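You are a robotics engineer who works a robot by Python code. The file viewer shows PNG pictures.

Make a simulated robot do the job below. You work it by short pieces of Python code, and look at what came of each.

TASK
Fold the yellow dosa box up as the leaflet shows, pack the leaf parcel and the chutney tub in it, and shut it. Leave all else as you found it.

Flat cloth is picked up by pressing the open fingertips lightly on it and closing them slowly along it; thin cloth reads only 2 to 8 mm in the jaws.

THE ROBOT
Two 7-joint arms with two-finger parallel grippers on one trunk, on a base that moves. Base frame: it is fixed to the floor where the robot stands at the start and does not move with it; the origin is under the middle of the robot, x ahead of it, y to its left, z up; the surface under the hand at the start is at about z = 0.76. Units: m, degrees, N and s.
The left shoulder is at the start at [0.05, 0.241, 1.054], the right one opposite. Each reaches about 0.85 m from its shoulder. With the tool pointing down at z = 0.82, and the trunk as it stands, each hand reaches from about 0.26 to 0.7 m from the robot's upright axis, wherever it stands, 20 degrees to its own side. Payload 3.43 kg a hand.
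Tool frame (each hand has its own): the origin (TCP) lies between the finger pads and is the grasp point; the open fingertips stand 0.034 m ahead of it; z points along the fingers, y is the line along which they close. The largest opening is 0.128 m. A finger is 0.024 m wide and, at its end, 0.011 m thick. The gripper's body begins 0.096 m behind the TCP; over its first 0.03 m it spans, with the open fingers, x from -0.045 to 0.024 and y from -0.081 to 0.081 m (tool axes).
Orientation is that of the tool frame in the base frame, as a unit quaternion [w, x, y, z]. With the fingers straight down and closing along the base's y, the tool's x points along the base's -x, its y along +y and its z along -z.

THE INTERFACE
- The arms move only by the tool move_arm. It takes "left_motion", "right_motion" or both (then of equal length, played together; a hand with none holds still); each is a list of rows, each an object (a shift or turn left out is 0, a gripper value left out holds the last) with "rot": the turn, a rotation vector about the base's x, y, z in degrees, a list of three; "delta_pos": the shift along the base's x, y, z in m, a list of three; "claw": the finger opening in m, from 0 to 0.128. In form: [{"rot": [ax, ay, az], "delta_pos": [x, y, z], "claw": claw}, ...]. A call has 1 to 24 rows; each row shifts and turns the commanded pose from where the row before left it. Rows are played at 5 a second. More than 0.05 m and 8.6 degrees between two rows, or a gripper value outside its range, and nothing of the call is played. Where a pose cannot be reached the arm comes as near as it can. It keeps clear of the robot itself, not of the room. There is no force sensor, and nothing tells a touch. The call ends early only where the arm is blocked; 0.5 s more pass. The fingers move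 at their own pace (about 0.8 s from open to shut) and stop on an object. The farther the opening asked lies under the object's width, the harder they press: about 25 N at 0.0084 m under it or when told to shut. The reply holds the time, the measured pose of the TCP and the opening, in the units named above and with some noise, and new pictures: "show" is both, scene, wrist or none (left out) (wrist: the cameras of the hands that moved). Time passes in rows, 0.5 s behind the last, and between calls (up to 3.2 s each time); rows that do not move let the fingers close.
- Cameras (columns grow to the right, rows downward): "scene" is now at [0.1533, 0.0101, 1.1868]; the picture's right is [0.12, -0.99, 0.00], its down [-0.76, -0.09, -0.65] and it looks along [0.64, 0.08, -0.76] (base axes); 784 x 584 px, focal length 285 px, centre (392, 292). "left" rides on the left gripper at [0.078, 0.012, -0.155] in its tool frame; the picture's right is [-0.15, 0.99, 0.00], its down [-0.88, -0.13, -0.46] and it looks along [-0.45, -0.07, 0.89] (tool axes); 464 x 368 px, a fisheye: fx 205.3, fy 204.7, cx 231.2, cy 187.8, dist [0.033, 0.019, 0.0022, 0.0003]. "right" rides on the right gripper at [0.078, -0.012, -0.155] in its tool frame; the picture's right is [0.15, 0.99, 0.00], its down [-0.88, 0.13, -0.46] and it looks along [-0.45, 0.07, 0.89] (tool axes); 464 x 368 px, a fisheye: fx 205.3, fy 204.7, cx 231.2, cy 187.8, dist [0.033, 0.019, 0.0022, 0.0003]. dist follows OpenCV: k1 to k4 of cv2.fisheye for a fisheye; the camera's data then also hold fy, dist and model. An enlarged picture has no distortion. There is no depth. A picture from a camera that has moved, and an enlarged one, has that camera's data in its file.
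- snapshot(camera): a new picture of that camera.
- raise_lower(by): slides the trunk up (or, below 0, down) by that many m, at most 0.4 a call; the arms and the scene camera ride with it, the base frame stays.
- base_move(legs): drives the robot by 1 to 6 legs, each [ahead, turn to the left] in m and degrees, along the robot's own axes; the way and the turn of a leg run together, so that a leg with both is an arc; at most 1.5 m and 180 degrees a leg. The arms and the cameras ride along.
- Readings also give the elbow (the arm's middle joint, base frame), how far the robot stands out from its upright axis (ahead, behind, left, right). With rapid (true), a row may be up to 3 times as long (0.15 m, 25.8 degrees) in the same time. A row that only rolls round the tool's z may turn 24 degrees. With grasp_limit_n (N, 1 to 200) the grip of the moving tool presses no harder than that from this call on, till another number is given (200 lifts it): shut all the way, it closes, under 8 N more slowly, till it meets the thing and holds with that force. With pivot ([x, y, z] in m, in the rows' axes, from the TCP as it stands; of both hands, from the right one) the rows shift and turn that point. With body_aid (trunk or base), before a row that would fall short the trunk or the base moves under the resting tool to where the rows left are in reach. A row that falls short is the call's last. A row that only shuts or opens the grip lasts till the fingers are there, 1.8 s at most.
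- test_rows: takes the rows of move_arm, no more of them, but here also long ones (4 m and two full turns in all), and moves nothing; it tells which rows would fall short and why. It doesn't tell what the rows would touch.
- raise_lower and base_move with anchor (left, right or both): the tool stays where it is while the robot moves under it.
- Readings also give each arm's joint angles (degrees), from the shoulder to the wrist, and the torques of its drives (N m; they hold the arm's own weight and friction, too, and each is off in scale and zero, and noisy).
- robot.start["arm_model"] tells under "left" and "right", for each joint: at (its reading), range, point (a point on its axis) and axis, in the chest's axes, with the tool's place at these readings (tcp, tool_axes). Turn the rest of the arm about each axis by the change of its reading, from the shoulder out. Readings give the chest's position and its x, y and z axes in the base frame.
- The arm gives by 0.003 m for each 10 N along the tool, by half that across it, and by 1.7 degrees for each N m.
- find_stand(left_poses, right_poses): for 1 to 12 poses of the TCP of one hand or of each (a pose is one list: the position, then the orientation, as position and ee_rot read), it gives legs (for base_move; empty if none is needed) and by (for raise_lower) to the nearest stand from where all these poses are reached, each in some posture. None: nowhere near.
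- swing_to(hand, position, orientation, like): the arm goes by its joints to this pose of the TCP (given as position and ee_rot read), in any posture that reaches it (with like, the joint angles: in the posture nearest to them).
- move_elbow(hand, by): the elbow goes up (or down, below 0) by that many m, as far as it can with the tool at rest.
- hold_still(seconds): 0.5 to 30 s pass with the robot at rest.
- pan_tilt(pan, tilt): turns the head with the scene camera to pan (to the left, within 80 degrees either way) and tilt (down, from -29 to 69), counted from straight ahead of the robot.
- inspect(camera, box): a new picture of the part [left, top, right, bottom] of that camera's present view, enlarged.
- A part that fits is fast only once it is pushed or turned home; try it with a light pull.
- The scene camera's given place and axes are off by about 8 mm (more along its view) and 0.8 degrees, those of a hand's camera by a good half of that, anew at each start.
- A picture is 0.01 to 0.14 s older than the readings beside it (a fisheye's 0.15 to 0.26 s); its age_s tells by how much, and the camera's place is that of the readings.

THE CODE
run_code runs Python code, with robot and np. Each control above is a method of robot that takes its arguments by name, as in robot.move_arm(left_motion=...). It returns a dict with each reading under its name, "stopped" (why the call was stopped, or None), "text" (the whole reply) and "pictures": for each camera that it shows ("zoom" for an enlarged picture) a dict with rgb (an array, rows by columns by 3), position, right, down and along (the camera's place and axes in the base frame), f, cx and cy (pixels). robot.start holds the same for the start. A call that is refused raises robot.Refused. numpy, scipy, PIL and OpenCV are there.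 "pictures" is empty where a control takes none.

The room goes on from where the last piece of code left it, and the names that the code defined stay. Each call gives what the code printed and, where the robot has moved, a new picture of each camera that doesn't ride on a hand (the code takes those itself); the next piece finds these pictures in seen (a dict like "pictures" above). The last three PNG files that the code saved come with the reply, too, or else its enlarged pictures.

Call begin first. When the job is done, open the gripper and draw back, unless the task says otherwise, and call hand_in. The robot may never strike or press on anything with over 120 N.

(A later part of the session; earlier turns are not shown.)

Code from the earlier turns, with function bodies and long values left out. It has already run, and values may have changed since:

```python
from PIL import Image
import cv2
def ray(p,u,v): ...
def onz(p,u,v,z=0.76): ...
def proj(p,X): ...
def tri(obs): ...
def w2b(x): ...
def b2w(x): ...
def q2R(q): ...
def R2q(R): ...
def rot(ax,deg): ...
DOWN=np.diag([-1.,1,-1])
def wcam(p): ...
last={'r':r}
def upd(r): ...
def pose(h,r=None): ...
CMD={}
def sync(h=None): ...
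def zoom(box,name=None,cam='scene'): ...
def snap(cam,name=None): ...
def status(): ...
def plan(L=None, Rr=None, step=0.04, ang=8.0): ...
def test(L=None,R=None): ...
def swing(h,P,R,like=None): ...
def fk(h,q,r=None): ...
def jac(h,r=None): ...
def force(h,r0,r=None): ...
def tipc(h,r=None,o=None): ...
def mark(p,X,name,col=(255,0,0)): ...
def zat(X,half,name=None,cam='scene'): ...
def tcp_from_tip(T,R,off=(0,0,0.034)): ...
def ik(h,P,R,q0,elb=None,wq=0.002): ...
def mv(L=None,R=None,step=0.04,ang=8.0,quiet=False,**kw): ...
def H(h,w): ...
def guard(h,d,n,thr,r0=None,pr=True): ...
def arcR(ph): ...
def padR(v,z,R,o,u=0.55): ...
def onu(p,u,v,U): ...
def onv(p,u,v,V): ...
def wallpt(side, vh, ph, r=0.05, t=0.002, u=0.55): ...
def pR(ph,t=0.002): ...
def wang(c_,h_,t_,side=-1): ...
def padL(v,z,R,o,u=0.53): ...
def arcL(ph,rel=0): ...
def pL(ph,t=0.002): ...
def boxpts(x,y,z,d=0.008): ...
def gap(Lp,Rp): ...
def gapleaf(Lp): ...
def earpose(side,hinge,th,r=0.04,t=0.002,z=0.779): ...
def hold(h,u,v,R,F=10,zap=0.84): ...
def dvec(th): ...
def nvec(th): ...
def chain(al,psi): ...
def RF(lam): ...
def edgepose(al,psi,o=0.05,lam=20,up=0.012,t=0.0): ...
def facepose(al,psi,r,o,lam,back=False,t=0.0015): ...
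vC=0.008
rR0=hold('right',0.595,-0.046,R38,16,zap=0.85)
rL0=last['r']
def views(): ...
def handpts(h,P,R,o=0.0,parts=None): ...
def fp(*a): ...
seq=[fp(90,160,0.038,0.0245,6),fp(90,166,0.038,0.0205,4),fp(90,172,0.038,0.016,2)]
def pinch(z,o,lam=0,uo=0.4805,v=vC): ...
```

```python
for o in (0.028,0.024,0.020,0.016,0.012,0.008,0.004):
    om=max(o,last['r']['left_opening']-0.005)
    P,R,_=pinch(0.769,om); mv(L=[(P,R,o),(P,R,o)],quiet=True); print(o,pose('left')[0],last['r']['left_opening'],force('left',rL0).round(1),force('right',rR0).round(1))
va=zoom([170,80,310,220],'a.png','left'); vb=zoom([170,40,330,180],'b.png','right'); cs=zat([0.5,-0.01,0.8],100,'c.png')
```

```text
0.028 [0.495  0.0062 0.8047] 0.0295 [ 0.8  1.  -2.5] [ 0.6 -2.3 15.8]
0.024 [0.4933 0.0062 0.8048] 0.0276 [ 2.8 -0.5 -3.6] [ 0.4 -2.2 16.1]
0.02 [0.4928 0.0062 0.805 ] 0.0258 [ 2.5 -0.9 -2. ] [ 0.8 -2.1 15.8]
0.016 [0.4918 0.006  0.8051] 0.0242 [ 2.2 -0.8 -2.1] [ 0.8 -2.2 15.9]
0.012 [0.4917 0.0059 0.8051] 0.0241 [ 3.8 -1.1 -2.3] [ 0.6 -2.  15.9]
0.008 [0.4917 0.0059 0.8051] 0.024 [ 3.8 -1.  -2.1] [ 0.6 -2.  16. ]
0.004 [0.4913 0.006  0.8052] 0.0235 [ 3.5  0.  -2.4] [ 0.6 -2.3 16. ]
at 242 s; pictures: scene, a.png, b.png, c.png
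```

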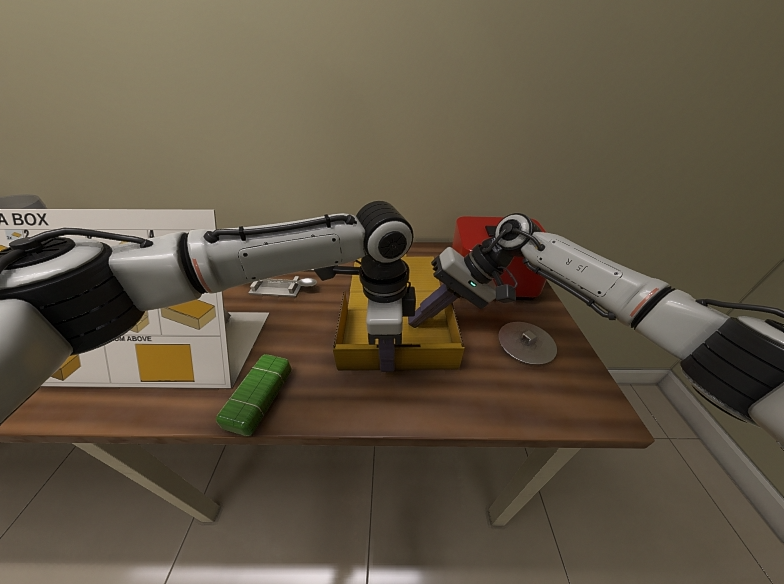

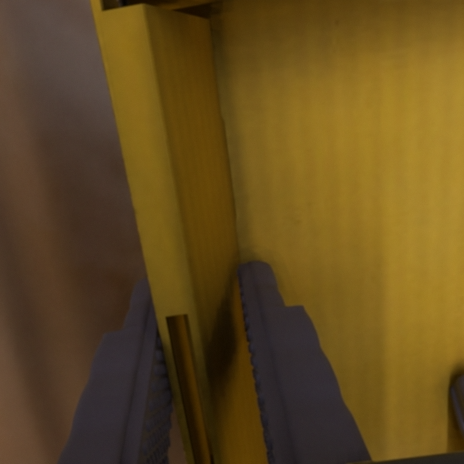

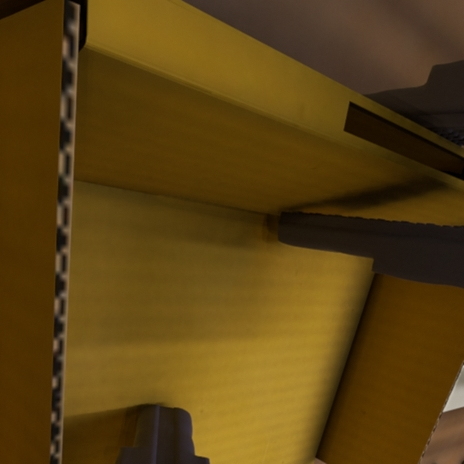

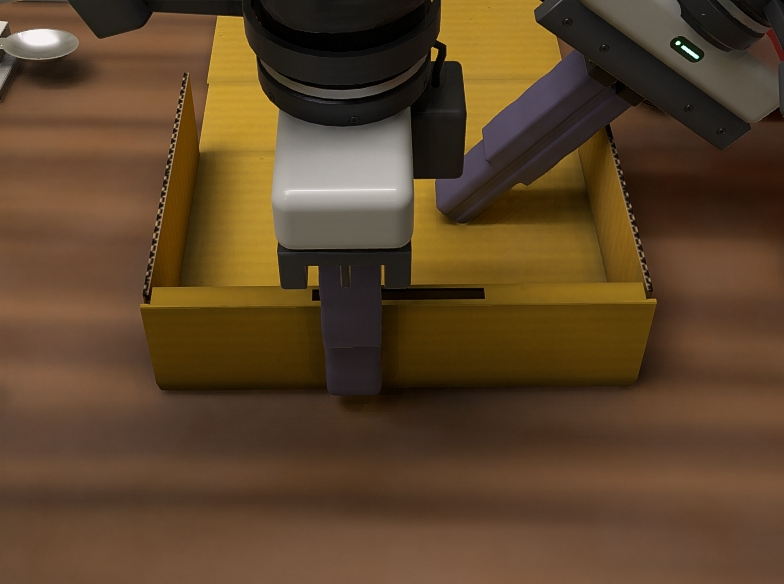

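```python
def big(p,name,gain=1.8,s=2):
    im=cv2.resize(p['rgb'],None,fx=s,fy=s,interpolation=cv2.INTER_CUBIC); Image.fromarray(np.clip(im.astype(float)*gain,0,255).astype(np.uint8)).save(name)
va=zoom([190,55,270,135],None,'left'); big(va,'a.png',1.6)
vb=zoom([185,35,285,135],None,'right'); big(vb,'b.png',2.0)
vc=zoom([200,100,280,180],None,'left'); big(vc,'c.png',1.6)
```

```text
at 242 s; pictures: a.png, b.png, c.png
```

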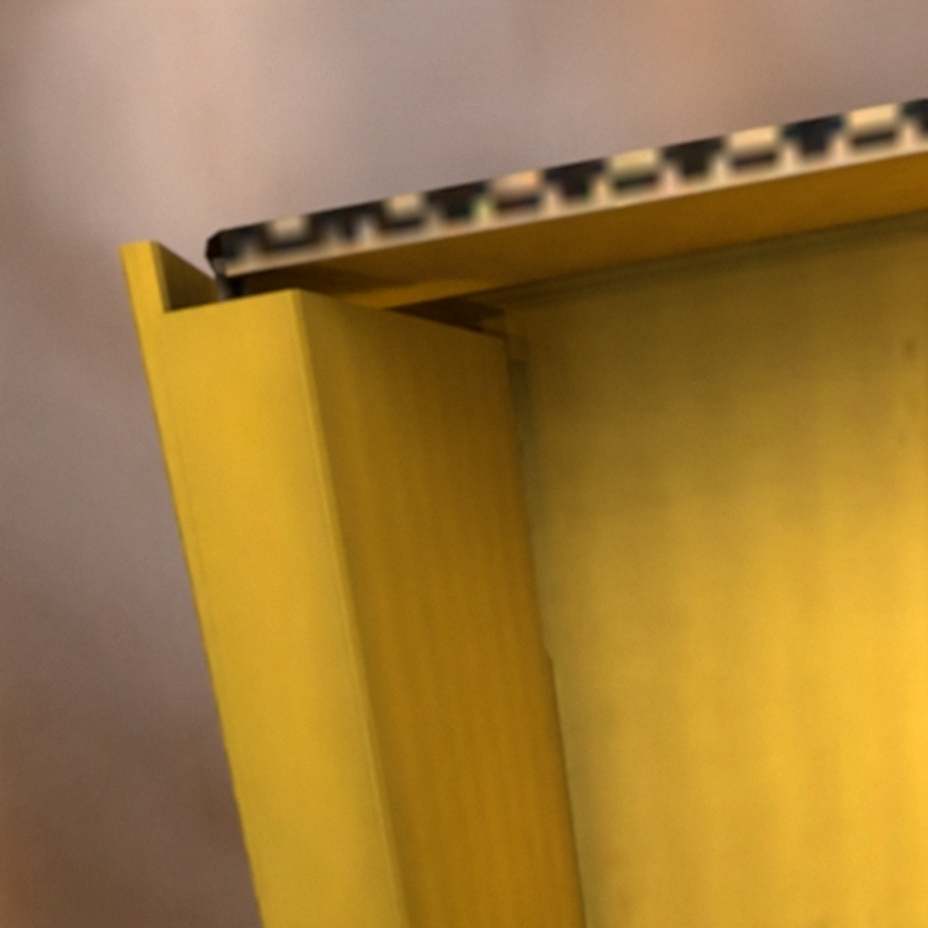

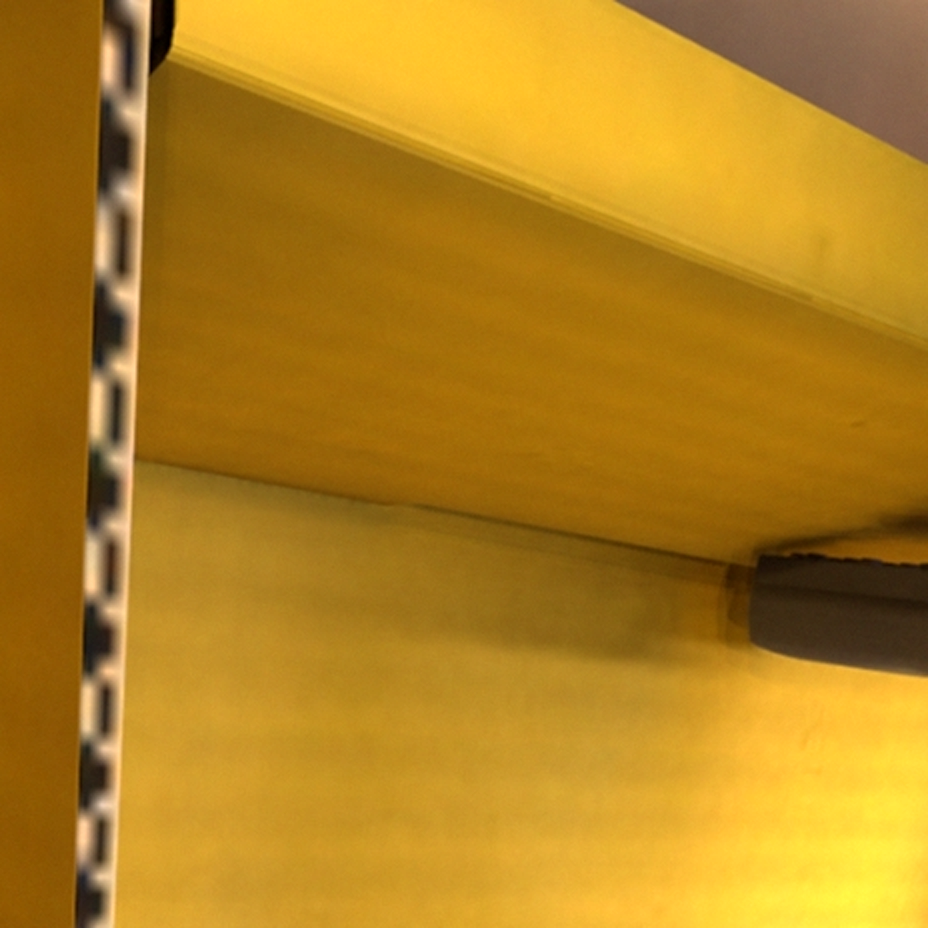

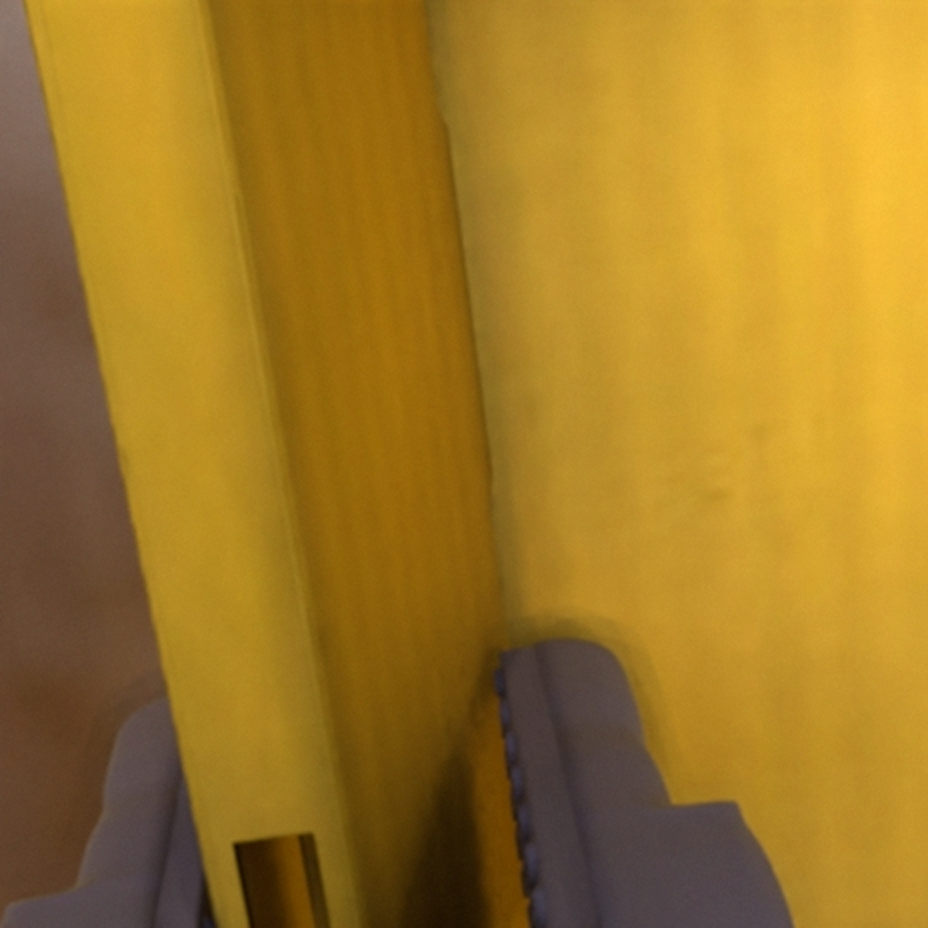

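```python
for lam in (1,2,3,1.5,0,-1.5,0,1.5,3,0):
    om=last['r']['left_opening']-0.001
    P,R,_=pinch(0.769,om,lam,uo=0.481); mv(L=[(P,R,0.0)],quiet=True); print(lam,pose('left')[0],pose('left')[1][0,2].round(3),last['r']['left_opening'],force('left',rL0).round(1),force('right',rR0).round(1))
    if last['r']['left_opening']<0.0135: break
va=zoom([190,55,270,135],None,'left'); big(va,'a.png',1.6)
vb=zoom([185,35,285,135],None,'right'); big(vb,'b.png',2.0)
```

```text
1 [0.4896 0.0069 0.8057] 0.033 0.0208 [-2.4  0.  -1.9] [ 1.3 -1.8 15.4]
2 [0.4887 0.0066 0.8065] 0.049 0.0185 [-2.8 -0.1 -1.5] [ 1.4 -1.7 15.4]
3 [0.4864 0.0066 0.806 ] 0.055 0.0147 [-1.2 -0.4 -3.6] [ 1.1 -1.8 15.9]
1.5 [0.4862 0.0067 0.8059] 0.037 0.0147 [-0.4  1.2 -1.4] [ 1.1 -1.8 15.6]
0 [0.4879 0.0071 0.8069] 0.011 0.0143 [ 0.6  0.2 -1.4] [ 1.1 -1.8 15.8]
-1.5 [0.488  0.0064 0.8054] -0.014 0.0132 [ 0.6  1.1 -1.2] [ 1.2 -1.7 15.5]
at 246 s; pictures: scene, a.png, b.png
```

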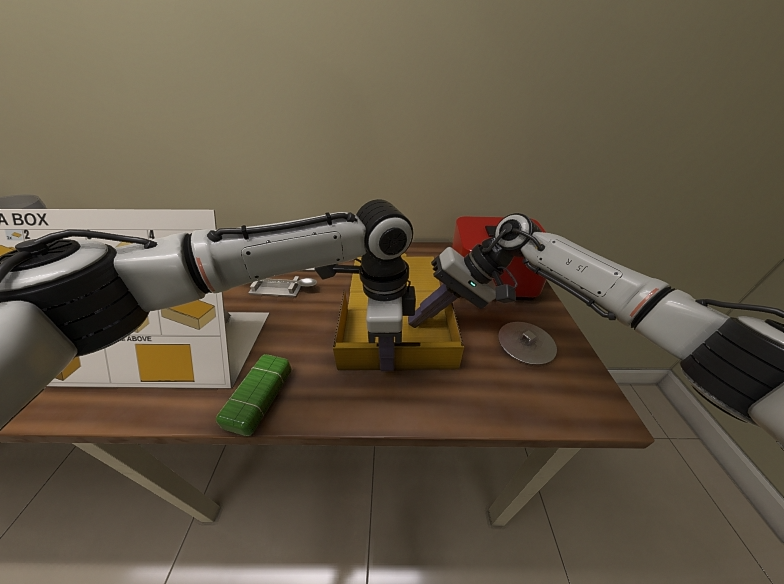

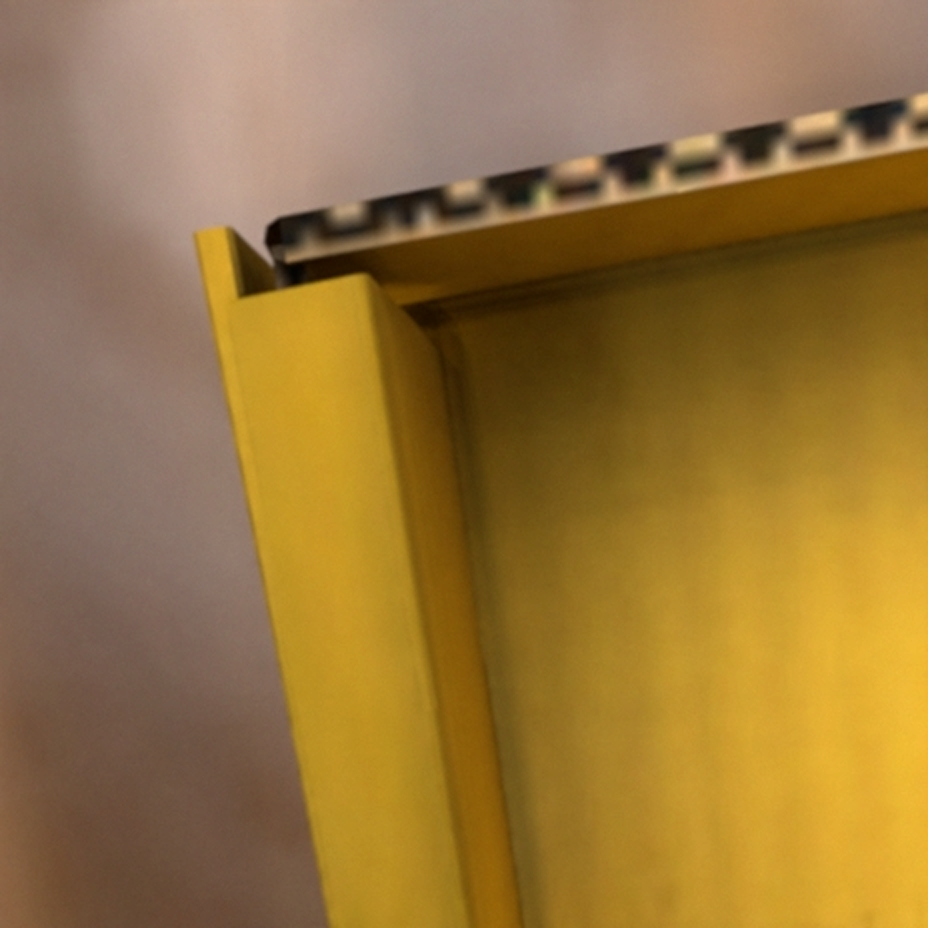

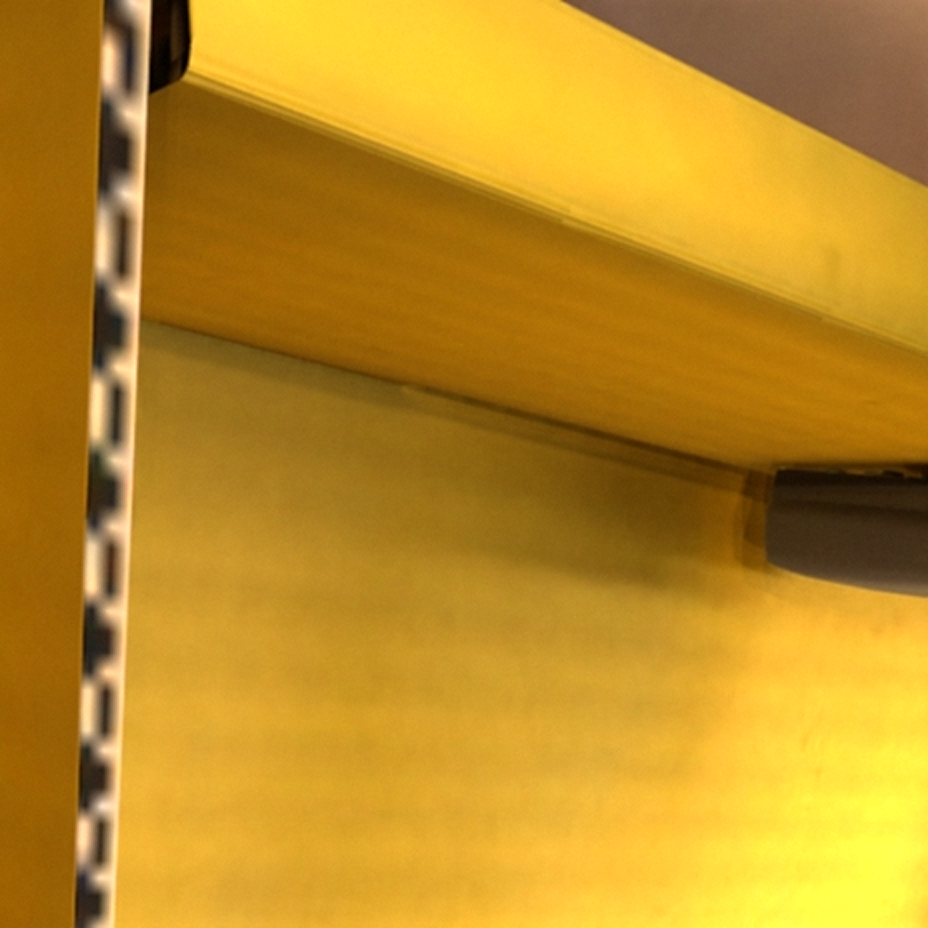

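```python
for lam in (-2.5,-1,0.5,1.5,0,-1.5,-2.5,-1,0):
    om=last['r']['left_opening']-0.0005
    P,R,_=pinch(0.769,om,lam,uo=0.481); mv(L=[(P,R,0.0)],quiet=True); print(lam,pose('left')[0],pose('left')[1][0,2].round(3),last['r']['left_opening'],force('left',rL0).round(1),force('right',rR0).round(1))
va=zoom([190,55,270,135],None,'left'); big(va,'a.png',1.6)
vb=zoom([185,35,285,135],None,'right'); big(vb,'b.png',2.0)
```

```text
-2.5 [0.4878 0.0064 0.8054] -0.02 0.013 [ 1.2 -0.5 -2.5] [ 1.2 -1.9 15.9]
-1 [0.4857 0.0063 0.805 ] -0.012 0.0106 [-2.6  1.  -0.8] [ 1.4 -1.7 15.5]
0.5 [0.4842 0.0091 0.8052] 0.015 0.0106 [ 1.6 -1.2 -3.5] [ 1.1 -1.5 15.5]
1.5 [0.4842 0.0091 0.8052] 0.02 0.0111 [ 2.1 -0.7 -2.7] [ 0.5 -1.5 15.8]
0 [0.4844 0.0092 0.8052] 0.009 0.0105 [ 0.8 -0.5 -3.2] [ 1.  -1.8 15.9]
-1.5 [0.4867 0.0064 0.8037] -0.019 0.0105 [ 0.9  0.7 -1.3] [ 1.  -1.6 15.6]
-2.5 [0.487  0.0061 0.8053] -0.031 0.0105 [ 0.3  1.  -0.9] [ 1.1 -1.7 15.7]
-1 [0.4853 0.0069 0.8059] -0.012 0.0105 [ 0.   0.8 -0.2] [ 1.1 -2.  15.9]
0 [0.4855 0.0065 0.8054] 0.007 0.0105 [0.3 0.5 0.6] [ 1.1 -1.7 15.7]
at 251 s; pictures: scene, a.png, b.png
```

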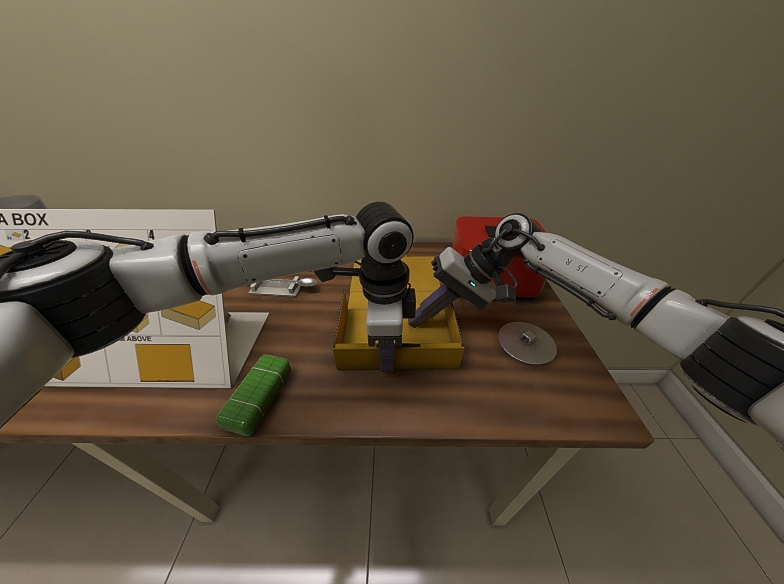

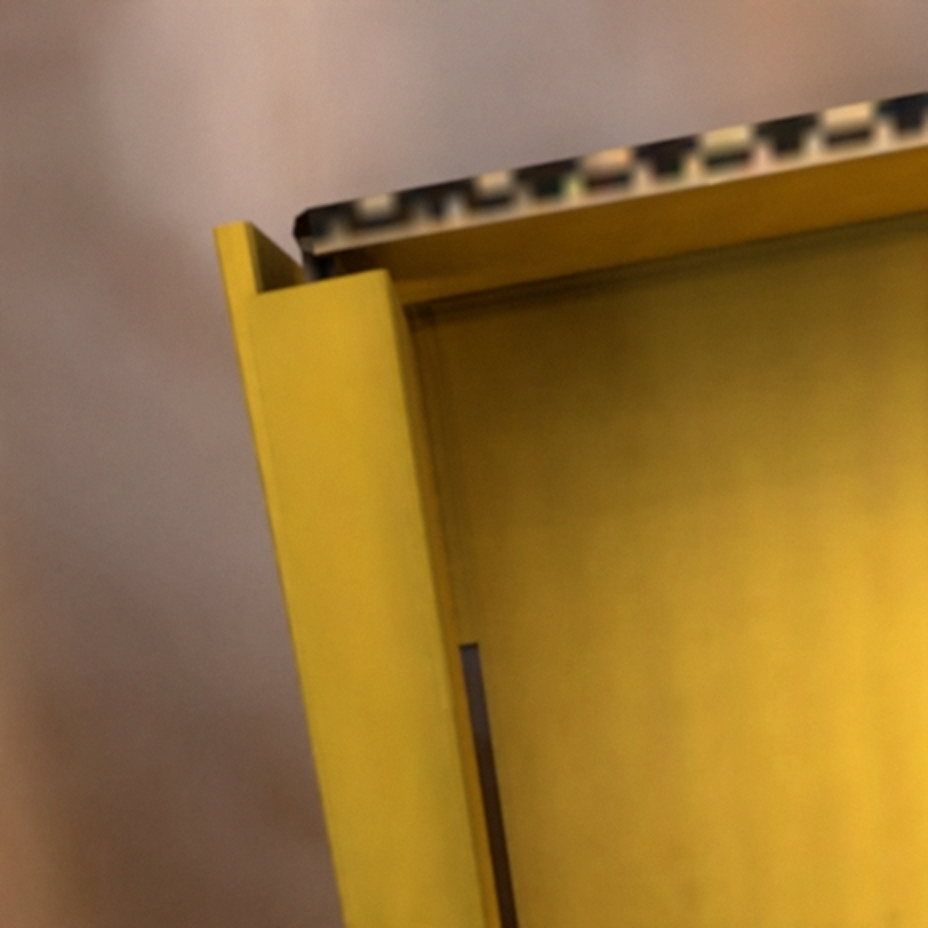

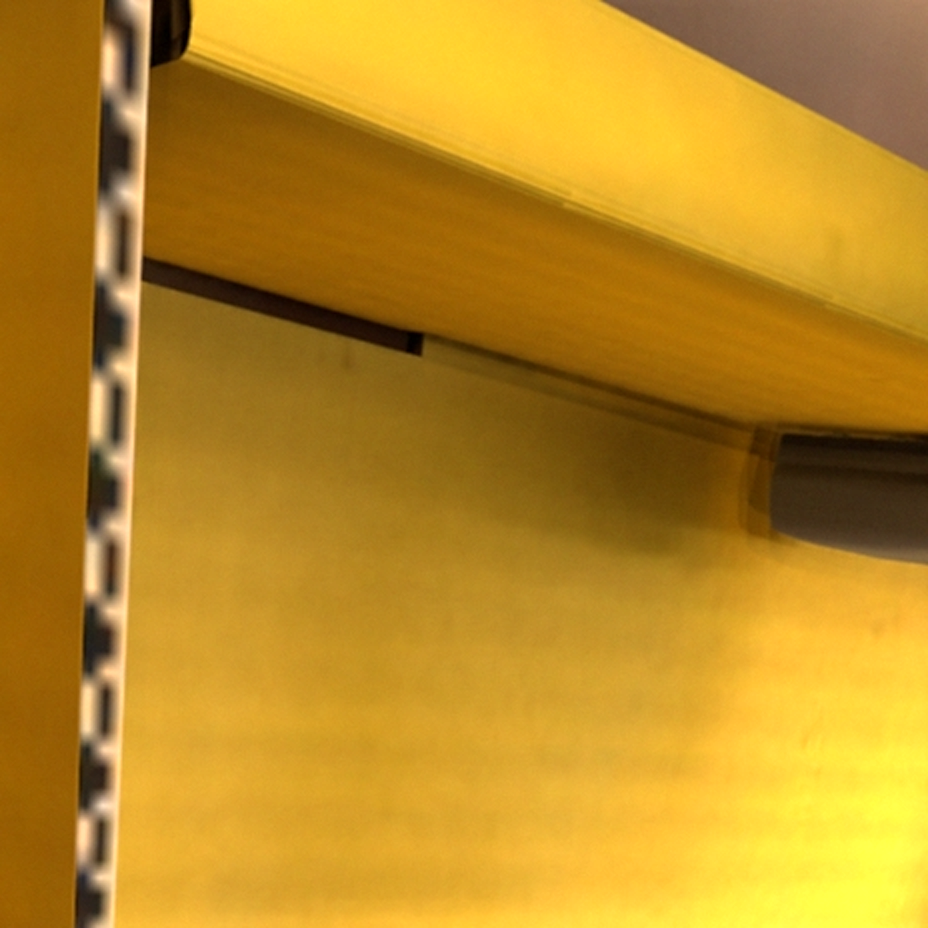

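```python
for o in (0.014,0.018,0.024):
    P,R,_=pinch(0.769,o,0,uo=0.4805-(o-0.012)*0.3); mv(L=[(P,R,o),(P,R,o)],quiet=True); print(pose('left')[0],last['r']['left_opening'],force('left',rL0).round(1))
va=zoom([190,55,270,135],None,'left'); big(va,'a.png',1.6)
vb=zoom([185,35,285,135],None,'right'); big(vb,'b.png',2.0)
```

```text
[0.4861 0.0064 0.8018] 0.0141 [-1.   0.7 -6.7]
[0.4884 0.0079 0.8029] 0.0184 [ 0.9  0.8 -6.8]
[0.4887 0.0069 0.8039] 0.0246 [ 2.1  0.7 -6.3]
at 253 s; pictures: scene, a.png, b.png
```

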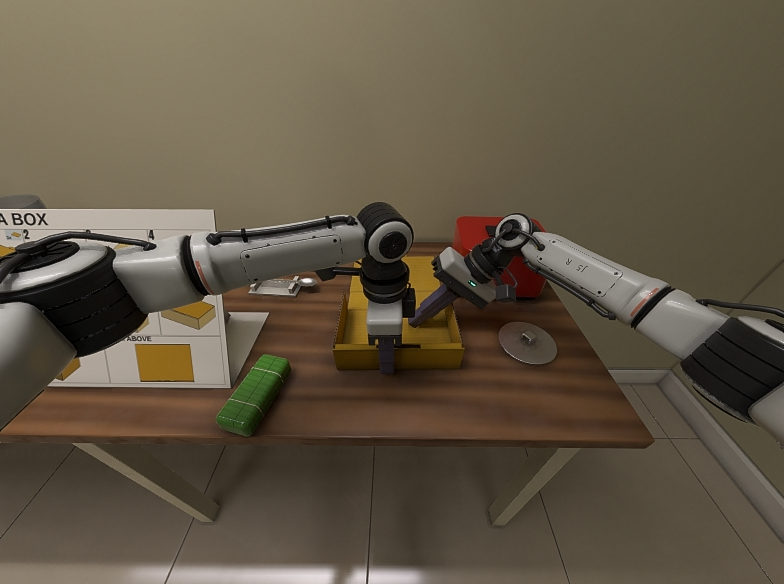

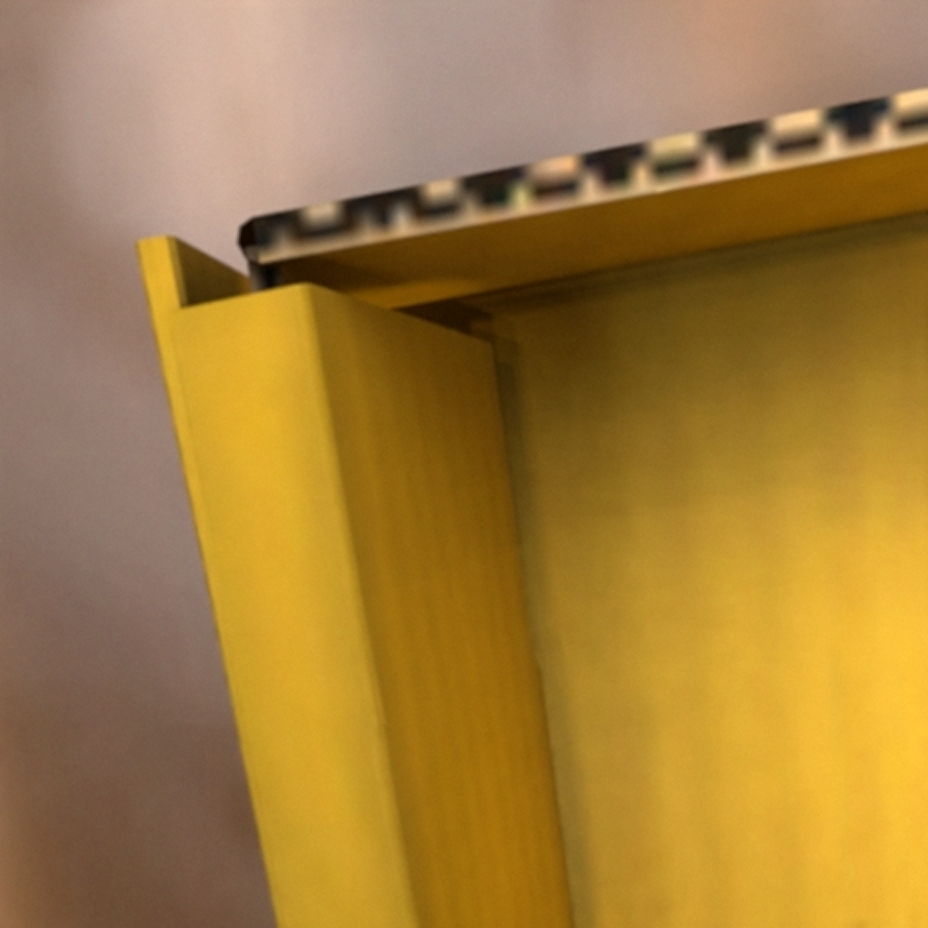

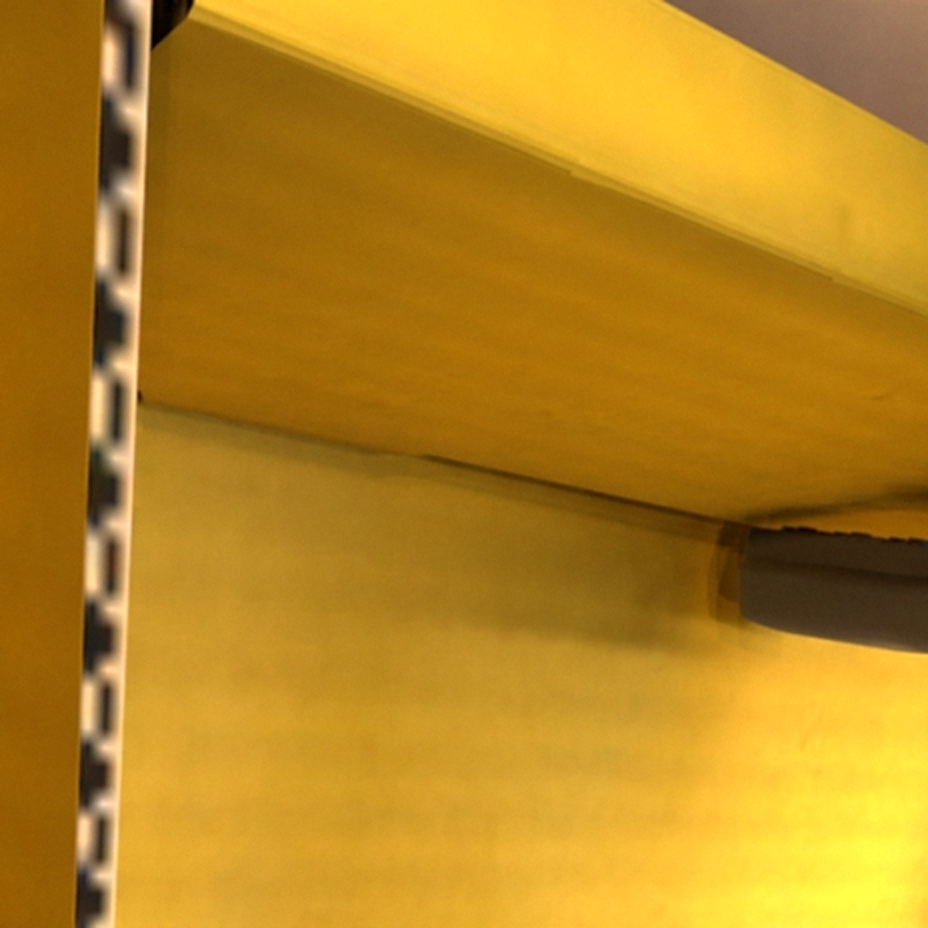

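```python
P,R,_=pinch(0.770,0.02,0,uo=0.4805); mv(L=[(P,R,0.0)],quiet=True)
for lam in (0,1.5,3,0,-1.5,0):
    om=max(0.011,last['r']['left_opening']-0.002)
    P,R,_=pinch(0.769,om,lam,uo=0.4805); mv(L=[(P,R,0.0)],quiet=True); print(lam,pose('left')[0],pose('left')[1][0,2].round(3),last['r']['left_opening'],force('left',rL0).round(1),force('right',rR0).round(1))
    if last['r']['left_opening']<0.0115 and lam==0: break
vb=zoom([185,35,285,135],None,'right'); big(vb,'b.png',2.0)
R40=rot('x',40)@DOWN
def topR(z,u=0.488,v=-0.08): return tcp_from_tip([u,v,z],R40,(0,-0.010,0.034)),R40
print(gap((*pose('left'),0.011),topR(0.826)),gap((*pose('left'),0.011),topR(0.85)), ik('right',*topR(0.826),np.array(last['r']['right_joint angles'])))
```

```text
0 [0.4876 0.0078 0.8031] 0.01 0.0105 [ 3.5  0.6 -4. ] [ 2.9 -0.8 16.1]
0.026 0.026 (array([  69.9,   45. ,  -66.8,   95.3,  -75.2,   70.9, -136.2]), np.float64(0.0), np.float64(0.0), array([ 0.27, -0.45,  0.99]))
at 254 s; pictures: scene, b.png
```

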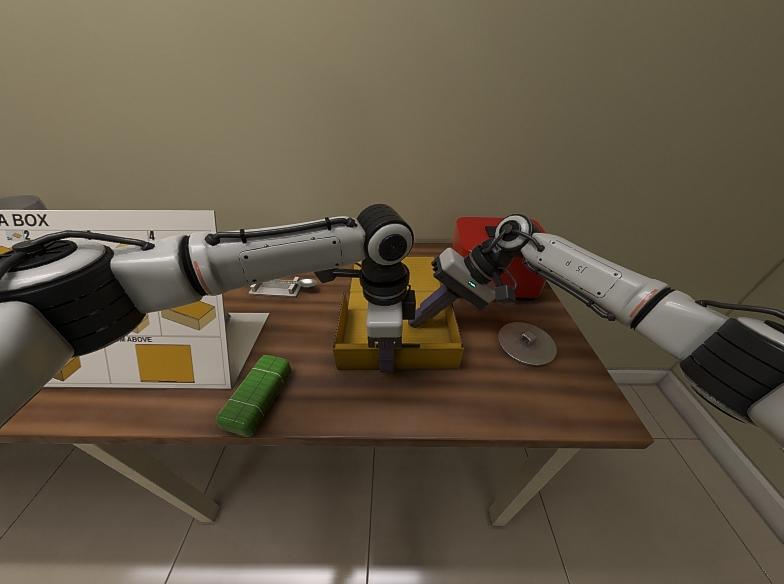

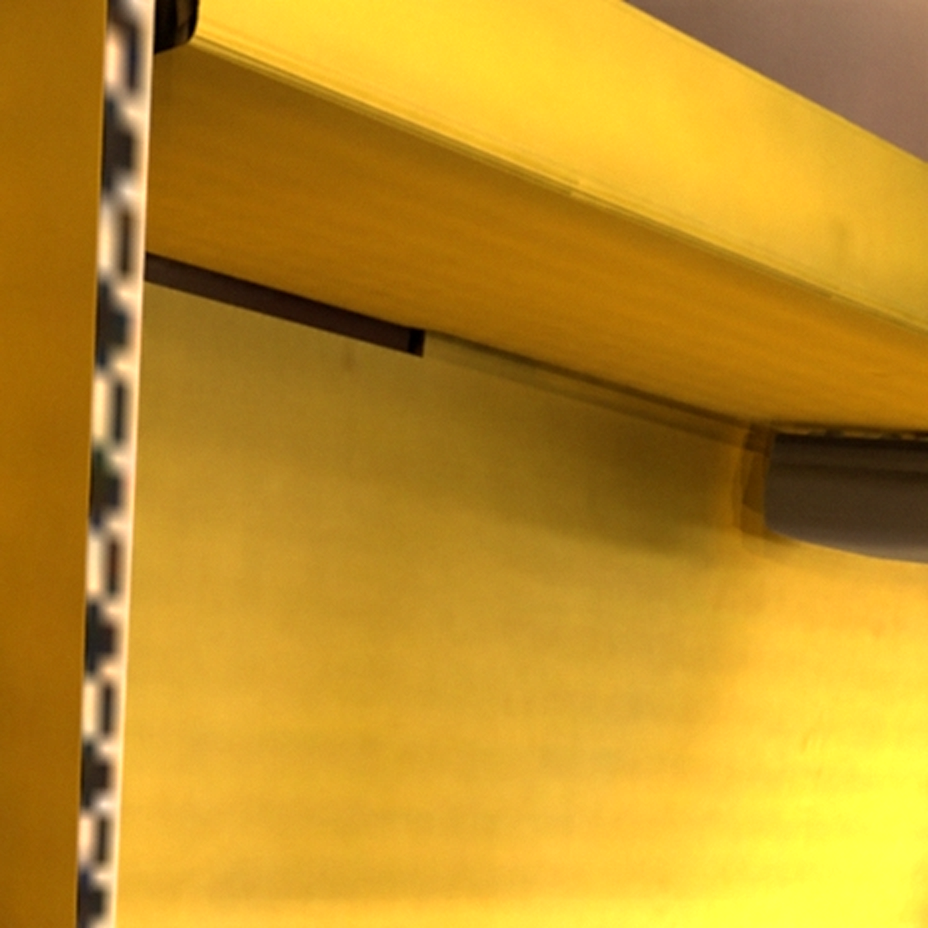

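```python
mv(R=[(CMD['right'][0]+[0,0,0.025],None),(CMD['right'][0]+[0,-0.01,0.095],None)],quiet=True)
mv(R=[topR(0.86,u=0.56),topR(0.85),topR(0.838)],quiet=True)
mv(L=[(None,None,0.0095),(None,None,0.0095)],quiet=True); print(last['r']['left_opening'])
rR0=last['r']; rL1=last['r']
for i in range(11):
    mv(R=[(CMD['right'][0]+[0,0,-0.0025],None)],quiet=True)
    P,R=pose('right'); F=force('right',rR0); print((P+R@[0,-0.010,0.034]),F.round(1),last['r']['left_opening'],force('left',rL1).round(1))
    if F[2]>22: break
va=zoom([190,55,270,135],None,'left'); big(va,'a.png',1.6)
vb=snap('right','b.png')
```

```text
0.0114
[ 0.4879 -0.0796  0.8368] [-0.2 -0.4  0.3] 0.0114 [-0.1 -0.1 -0.2]
[ 0.4884 -0.0796  0.8334] [-0.2 -0.7  0.5] 0.0114 [0.  0.  0.3]
[ 0.4883 -0.0789  0.8301] [-0.4 -0.7  0.8] 0.0114 [0.1 0.  0.1]
[ 0.4876 -0.0798  0.8285] [-0.3 -1.   0.9] 0.0114 [ 0.  -0.1  0.1]
[ 0.4878 -0.0792  0.8256] [-0.3 -0.2  0.9] 0.0114 [ 0.1 -0.   0.3]
[ 0.4878 -0.0792  0.8253] [-0.3 -1.1  3.6] 0.0114 [ 0.2 -0.3  0.2]
[ 0.4889 -0.0778  0.8254] [-1.  -1.7  7.7] 0.0114 [ 0.4 -0.2  0.8]
[ 0.4889 -0.0778  0.8251] [-1.6 -2.5 11.2] 0.0114 [ 0.7 -0.4  0. ]
[ 0.4884 -0.0798  0.8244] [-2.1 -2.9 14.3] 0.0114 [ 1.2 -0.3 -0.8]
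[ 0.4884 -0.0798  0.8242] [-2.8 -3.7 17.7] 0.0114 [ 1.7 -0.5 -0.7]
[ 0.4885 -0.0798  0.824 ] [-3.4 -4.6 21. ] 0.0114 [ 2.4 -0.6 -0.2]
at 263 s; pictures: scene, a.png, b.png
```

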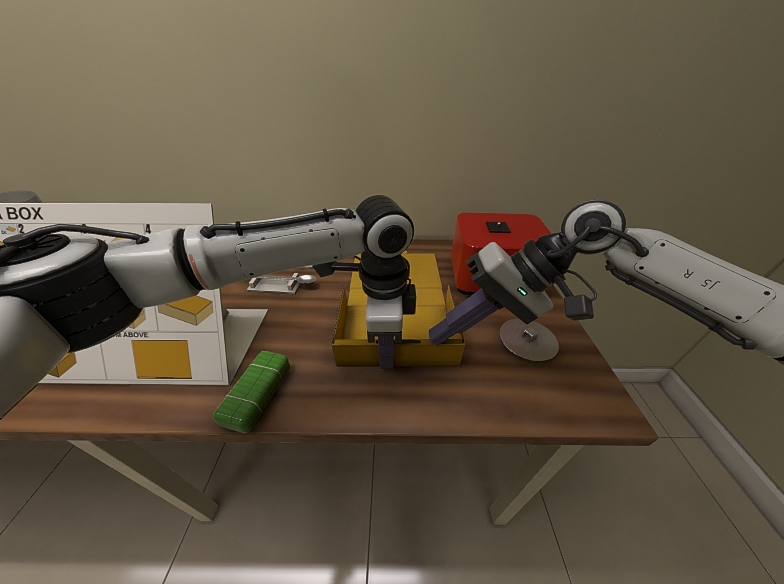

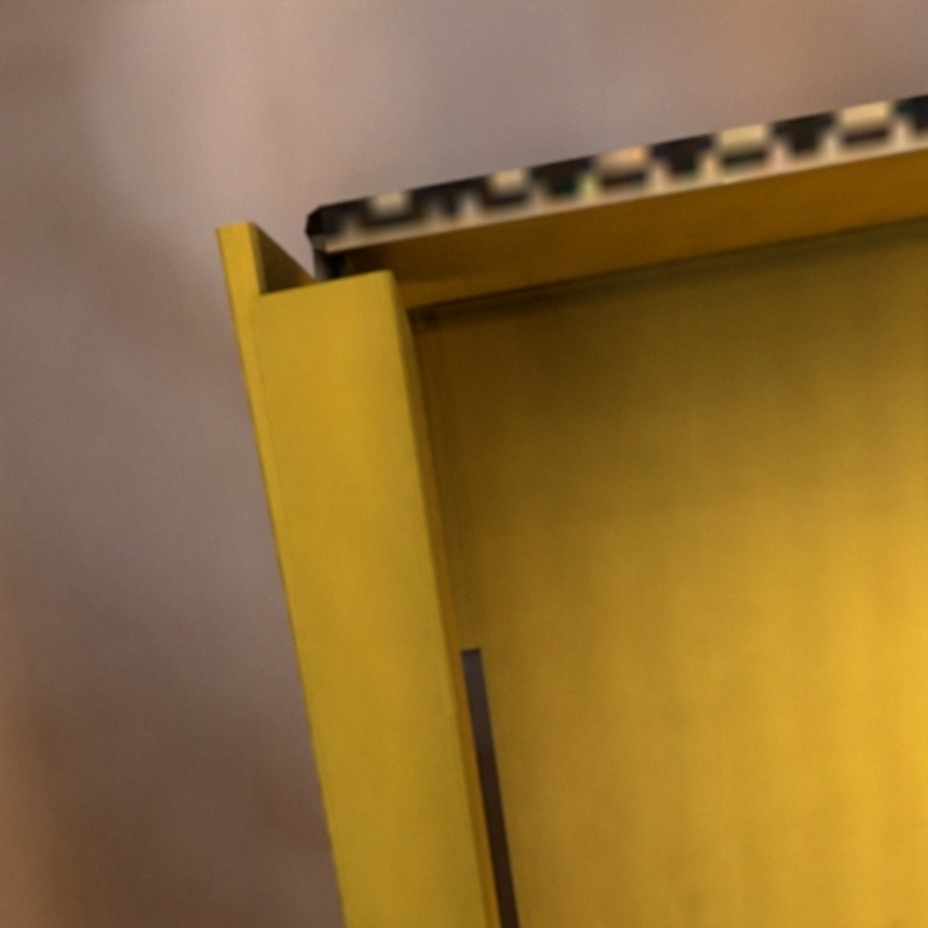

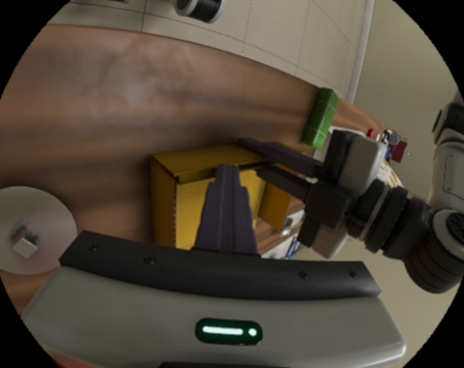

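```python
ims=[]
for o in (0.0125,0.016,0.020,0.025):
    P,R,_=pinch(0.770,o,0,uo=0.4805); mv(L=[(P,R,o),(P,R,o)],quiet=True)
    P,R=pose('right'); print(o,last['r']['left_opening'],(P+R@[0,-0.010,0.034]),force('right',rR0).round(1),force('left',rL1).round(1))
    ims.append(zoom([190,55,280,145],None,'left')['rgb'])
big({'rgb':np.vstack([np.hstack(ims[:2]),np.hstack(ims[2:])])},'a.png',1.6,1.3)
```

```text
0.0125 0.0124 [ 0.4894 -0.0796  0.825 ] [-1.9 -3.8 20.5] [ 0.9 -0.9 -5. ]
0.016 0.0164 [ 0.4897 -0.0795  0.825 ] [-1.5 -3.6 20.7] [ 0.3 -0.4 -3.7]
0.02 0.0204 [ 0.4897 -0.0795  0.825 ] [-1.4 -3.7 20.8] [ 0.1 -0.4 -3.5]
0.025 0.0255 [ 0.4898 -0.0795  0.825 ] [-1.2 -3.6 20.8] [ 0.3 -0.5 -3.8]
at 267 s; pictures: scene, a.png
```

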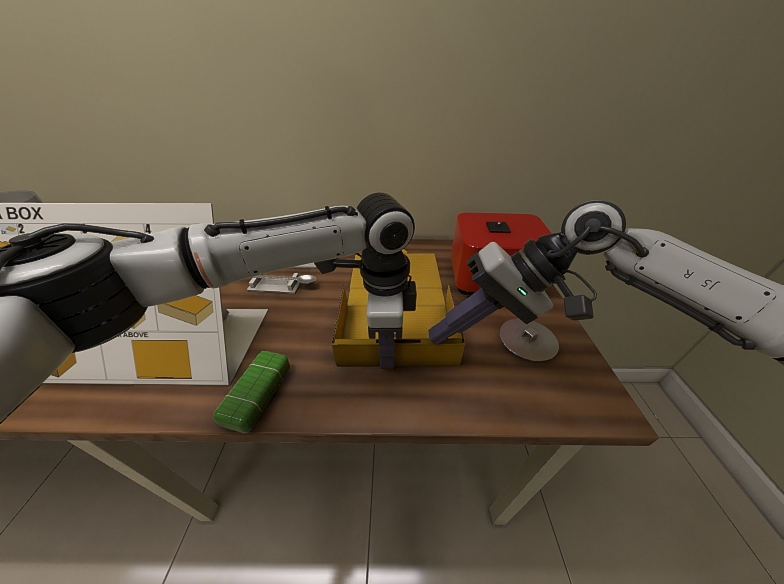

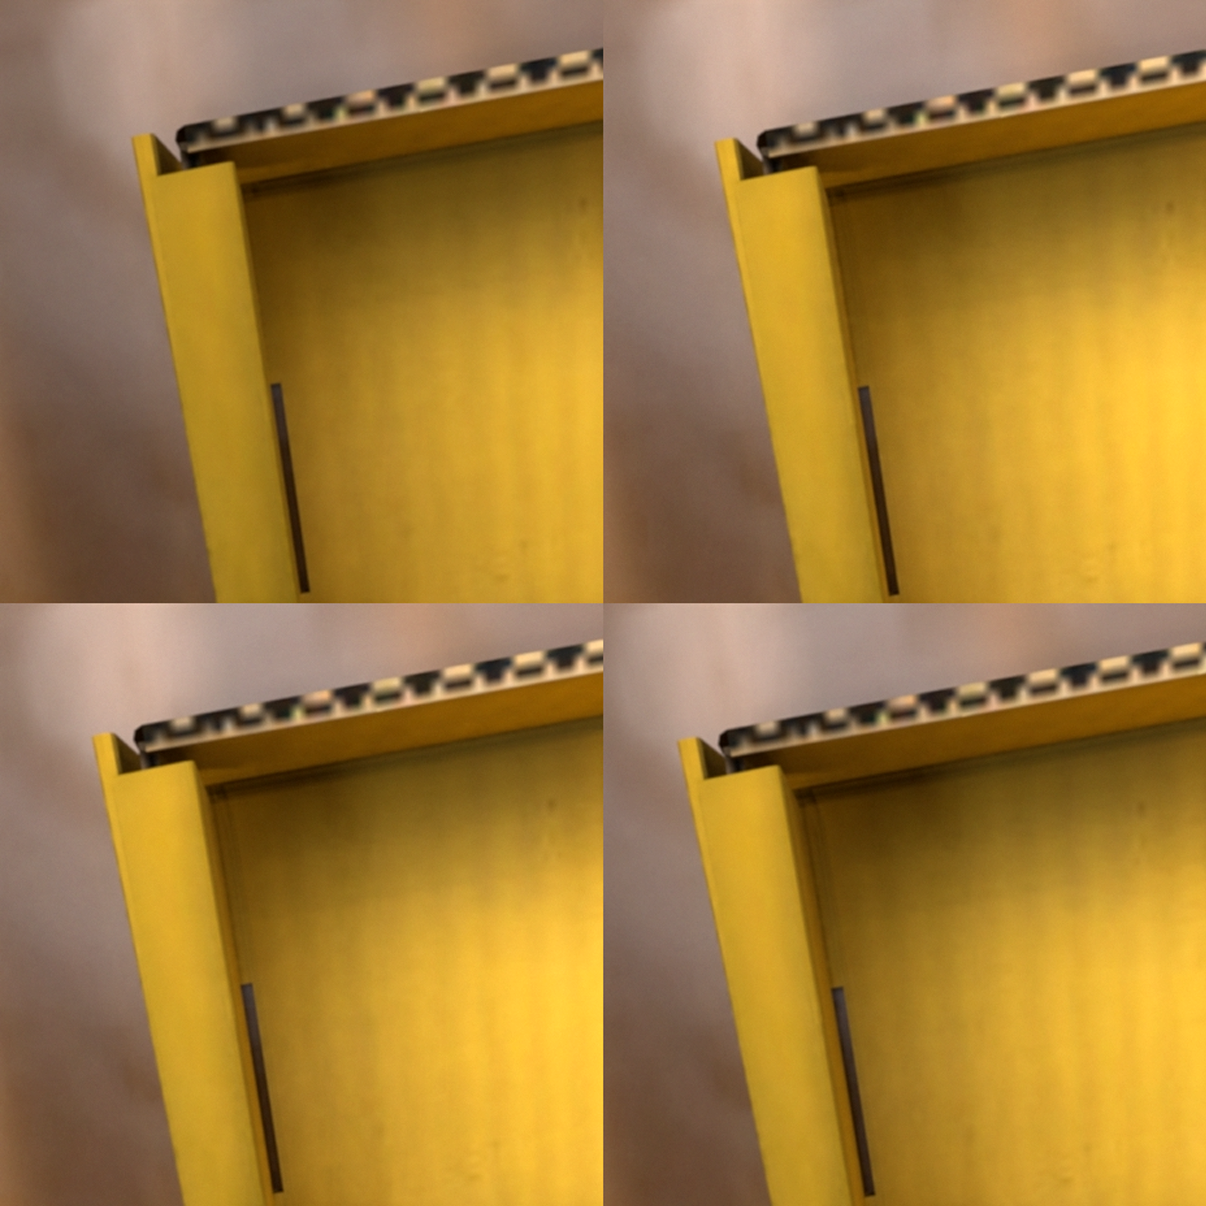

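```python
ims=[]
for i in range(8):
    mv(R=[(CMD['right'][0]+[0,0,0.0025],None)],quiet=True)
    P,R=pose('right'); print(last['r']['left_opening'],(P+R@[0,-0.010,0.034]),force('right',rR0).round(1),force('left',rL1).round(1))
    if i>=2: ims.append(zoom([190,55,280,145],None,'left')['rgb'])
big({'rgb':np.vstack([np.hstack(ims[:3]),np.hstack(ims[3:])])},'a.png',1.6,1.1)
```

```text
0.0255 [ 0.4898 -0.0796  0.8252] [-0.8 -2.4 17.9] [ 0.4 -0.8 -4. ]
0.0255 [ 0.4897 -0.0795  0.8255] [-0.4 -1.8 14.8] [ 0.4 -0.6 -4.1]
0.0255 [ 0.4887 -0.0792  0.825 ] [-0.5 -1.6 12.1] [ 0.4 -0.5 -4.1]
0.0255 [ 0.4892 -0.0785  0.8269] [-0.9 -0.6  7.2] [ 0.2 -0.6 -4.4]
0.0256 [ 0.4891 -0.0784  0.8273] [-0.3  0.1  3.8] [-0.1 -0.4 -4.4]
0.0256 [ 0.4881 -0.0791  0.826 ] [-0.1  0.   1.8] [-0.4 -0.5 -3.6]
0.0245 [ 0.4876 -0.0784  0.8287] [-0.  -0.5  0.4] [ 0.5 -0.6 -4.4]
0.0245 [ 0.4888 -0.0799  0.8295] [ 0.3 -0.1  0. ] [ 0.3 -0.7 -3.5]
at 271 s; pictures: scene, a.png
```

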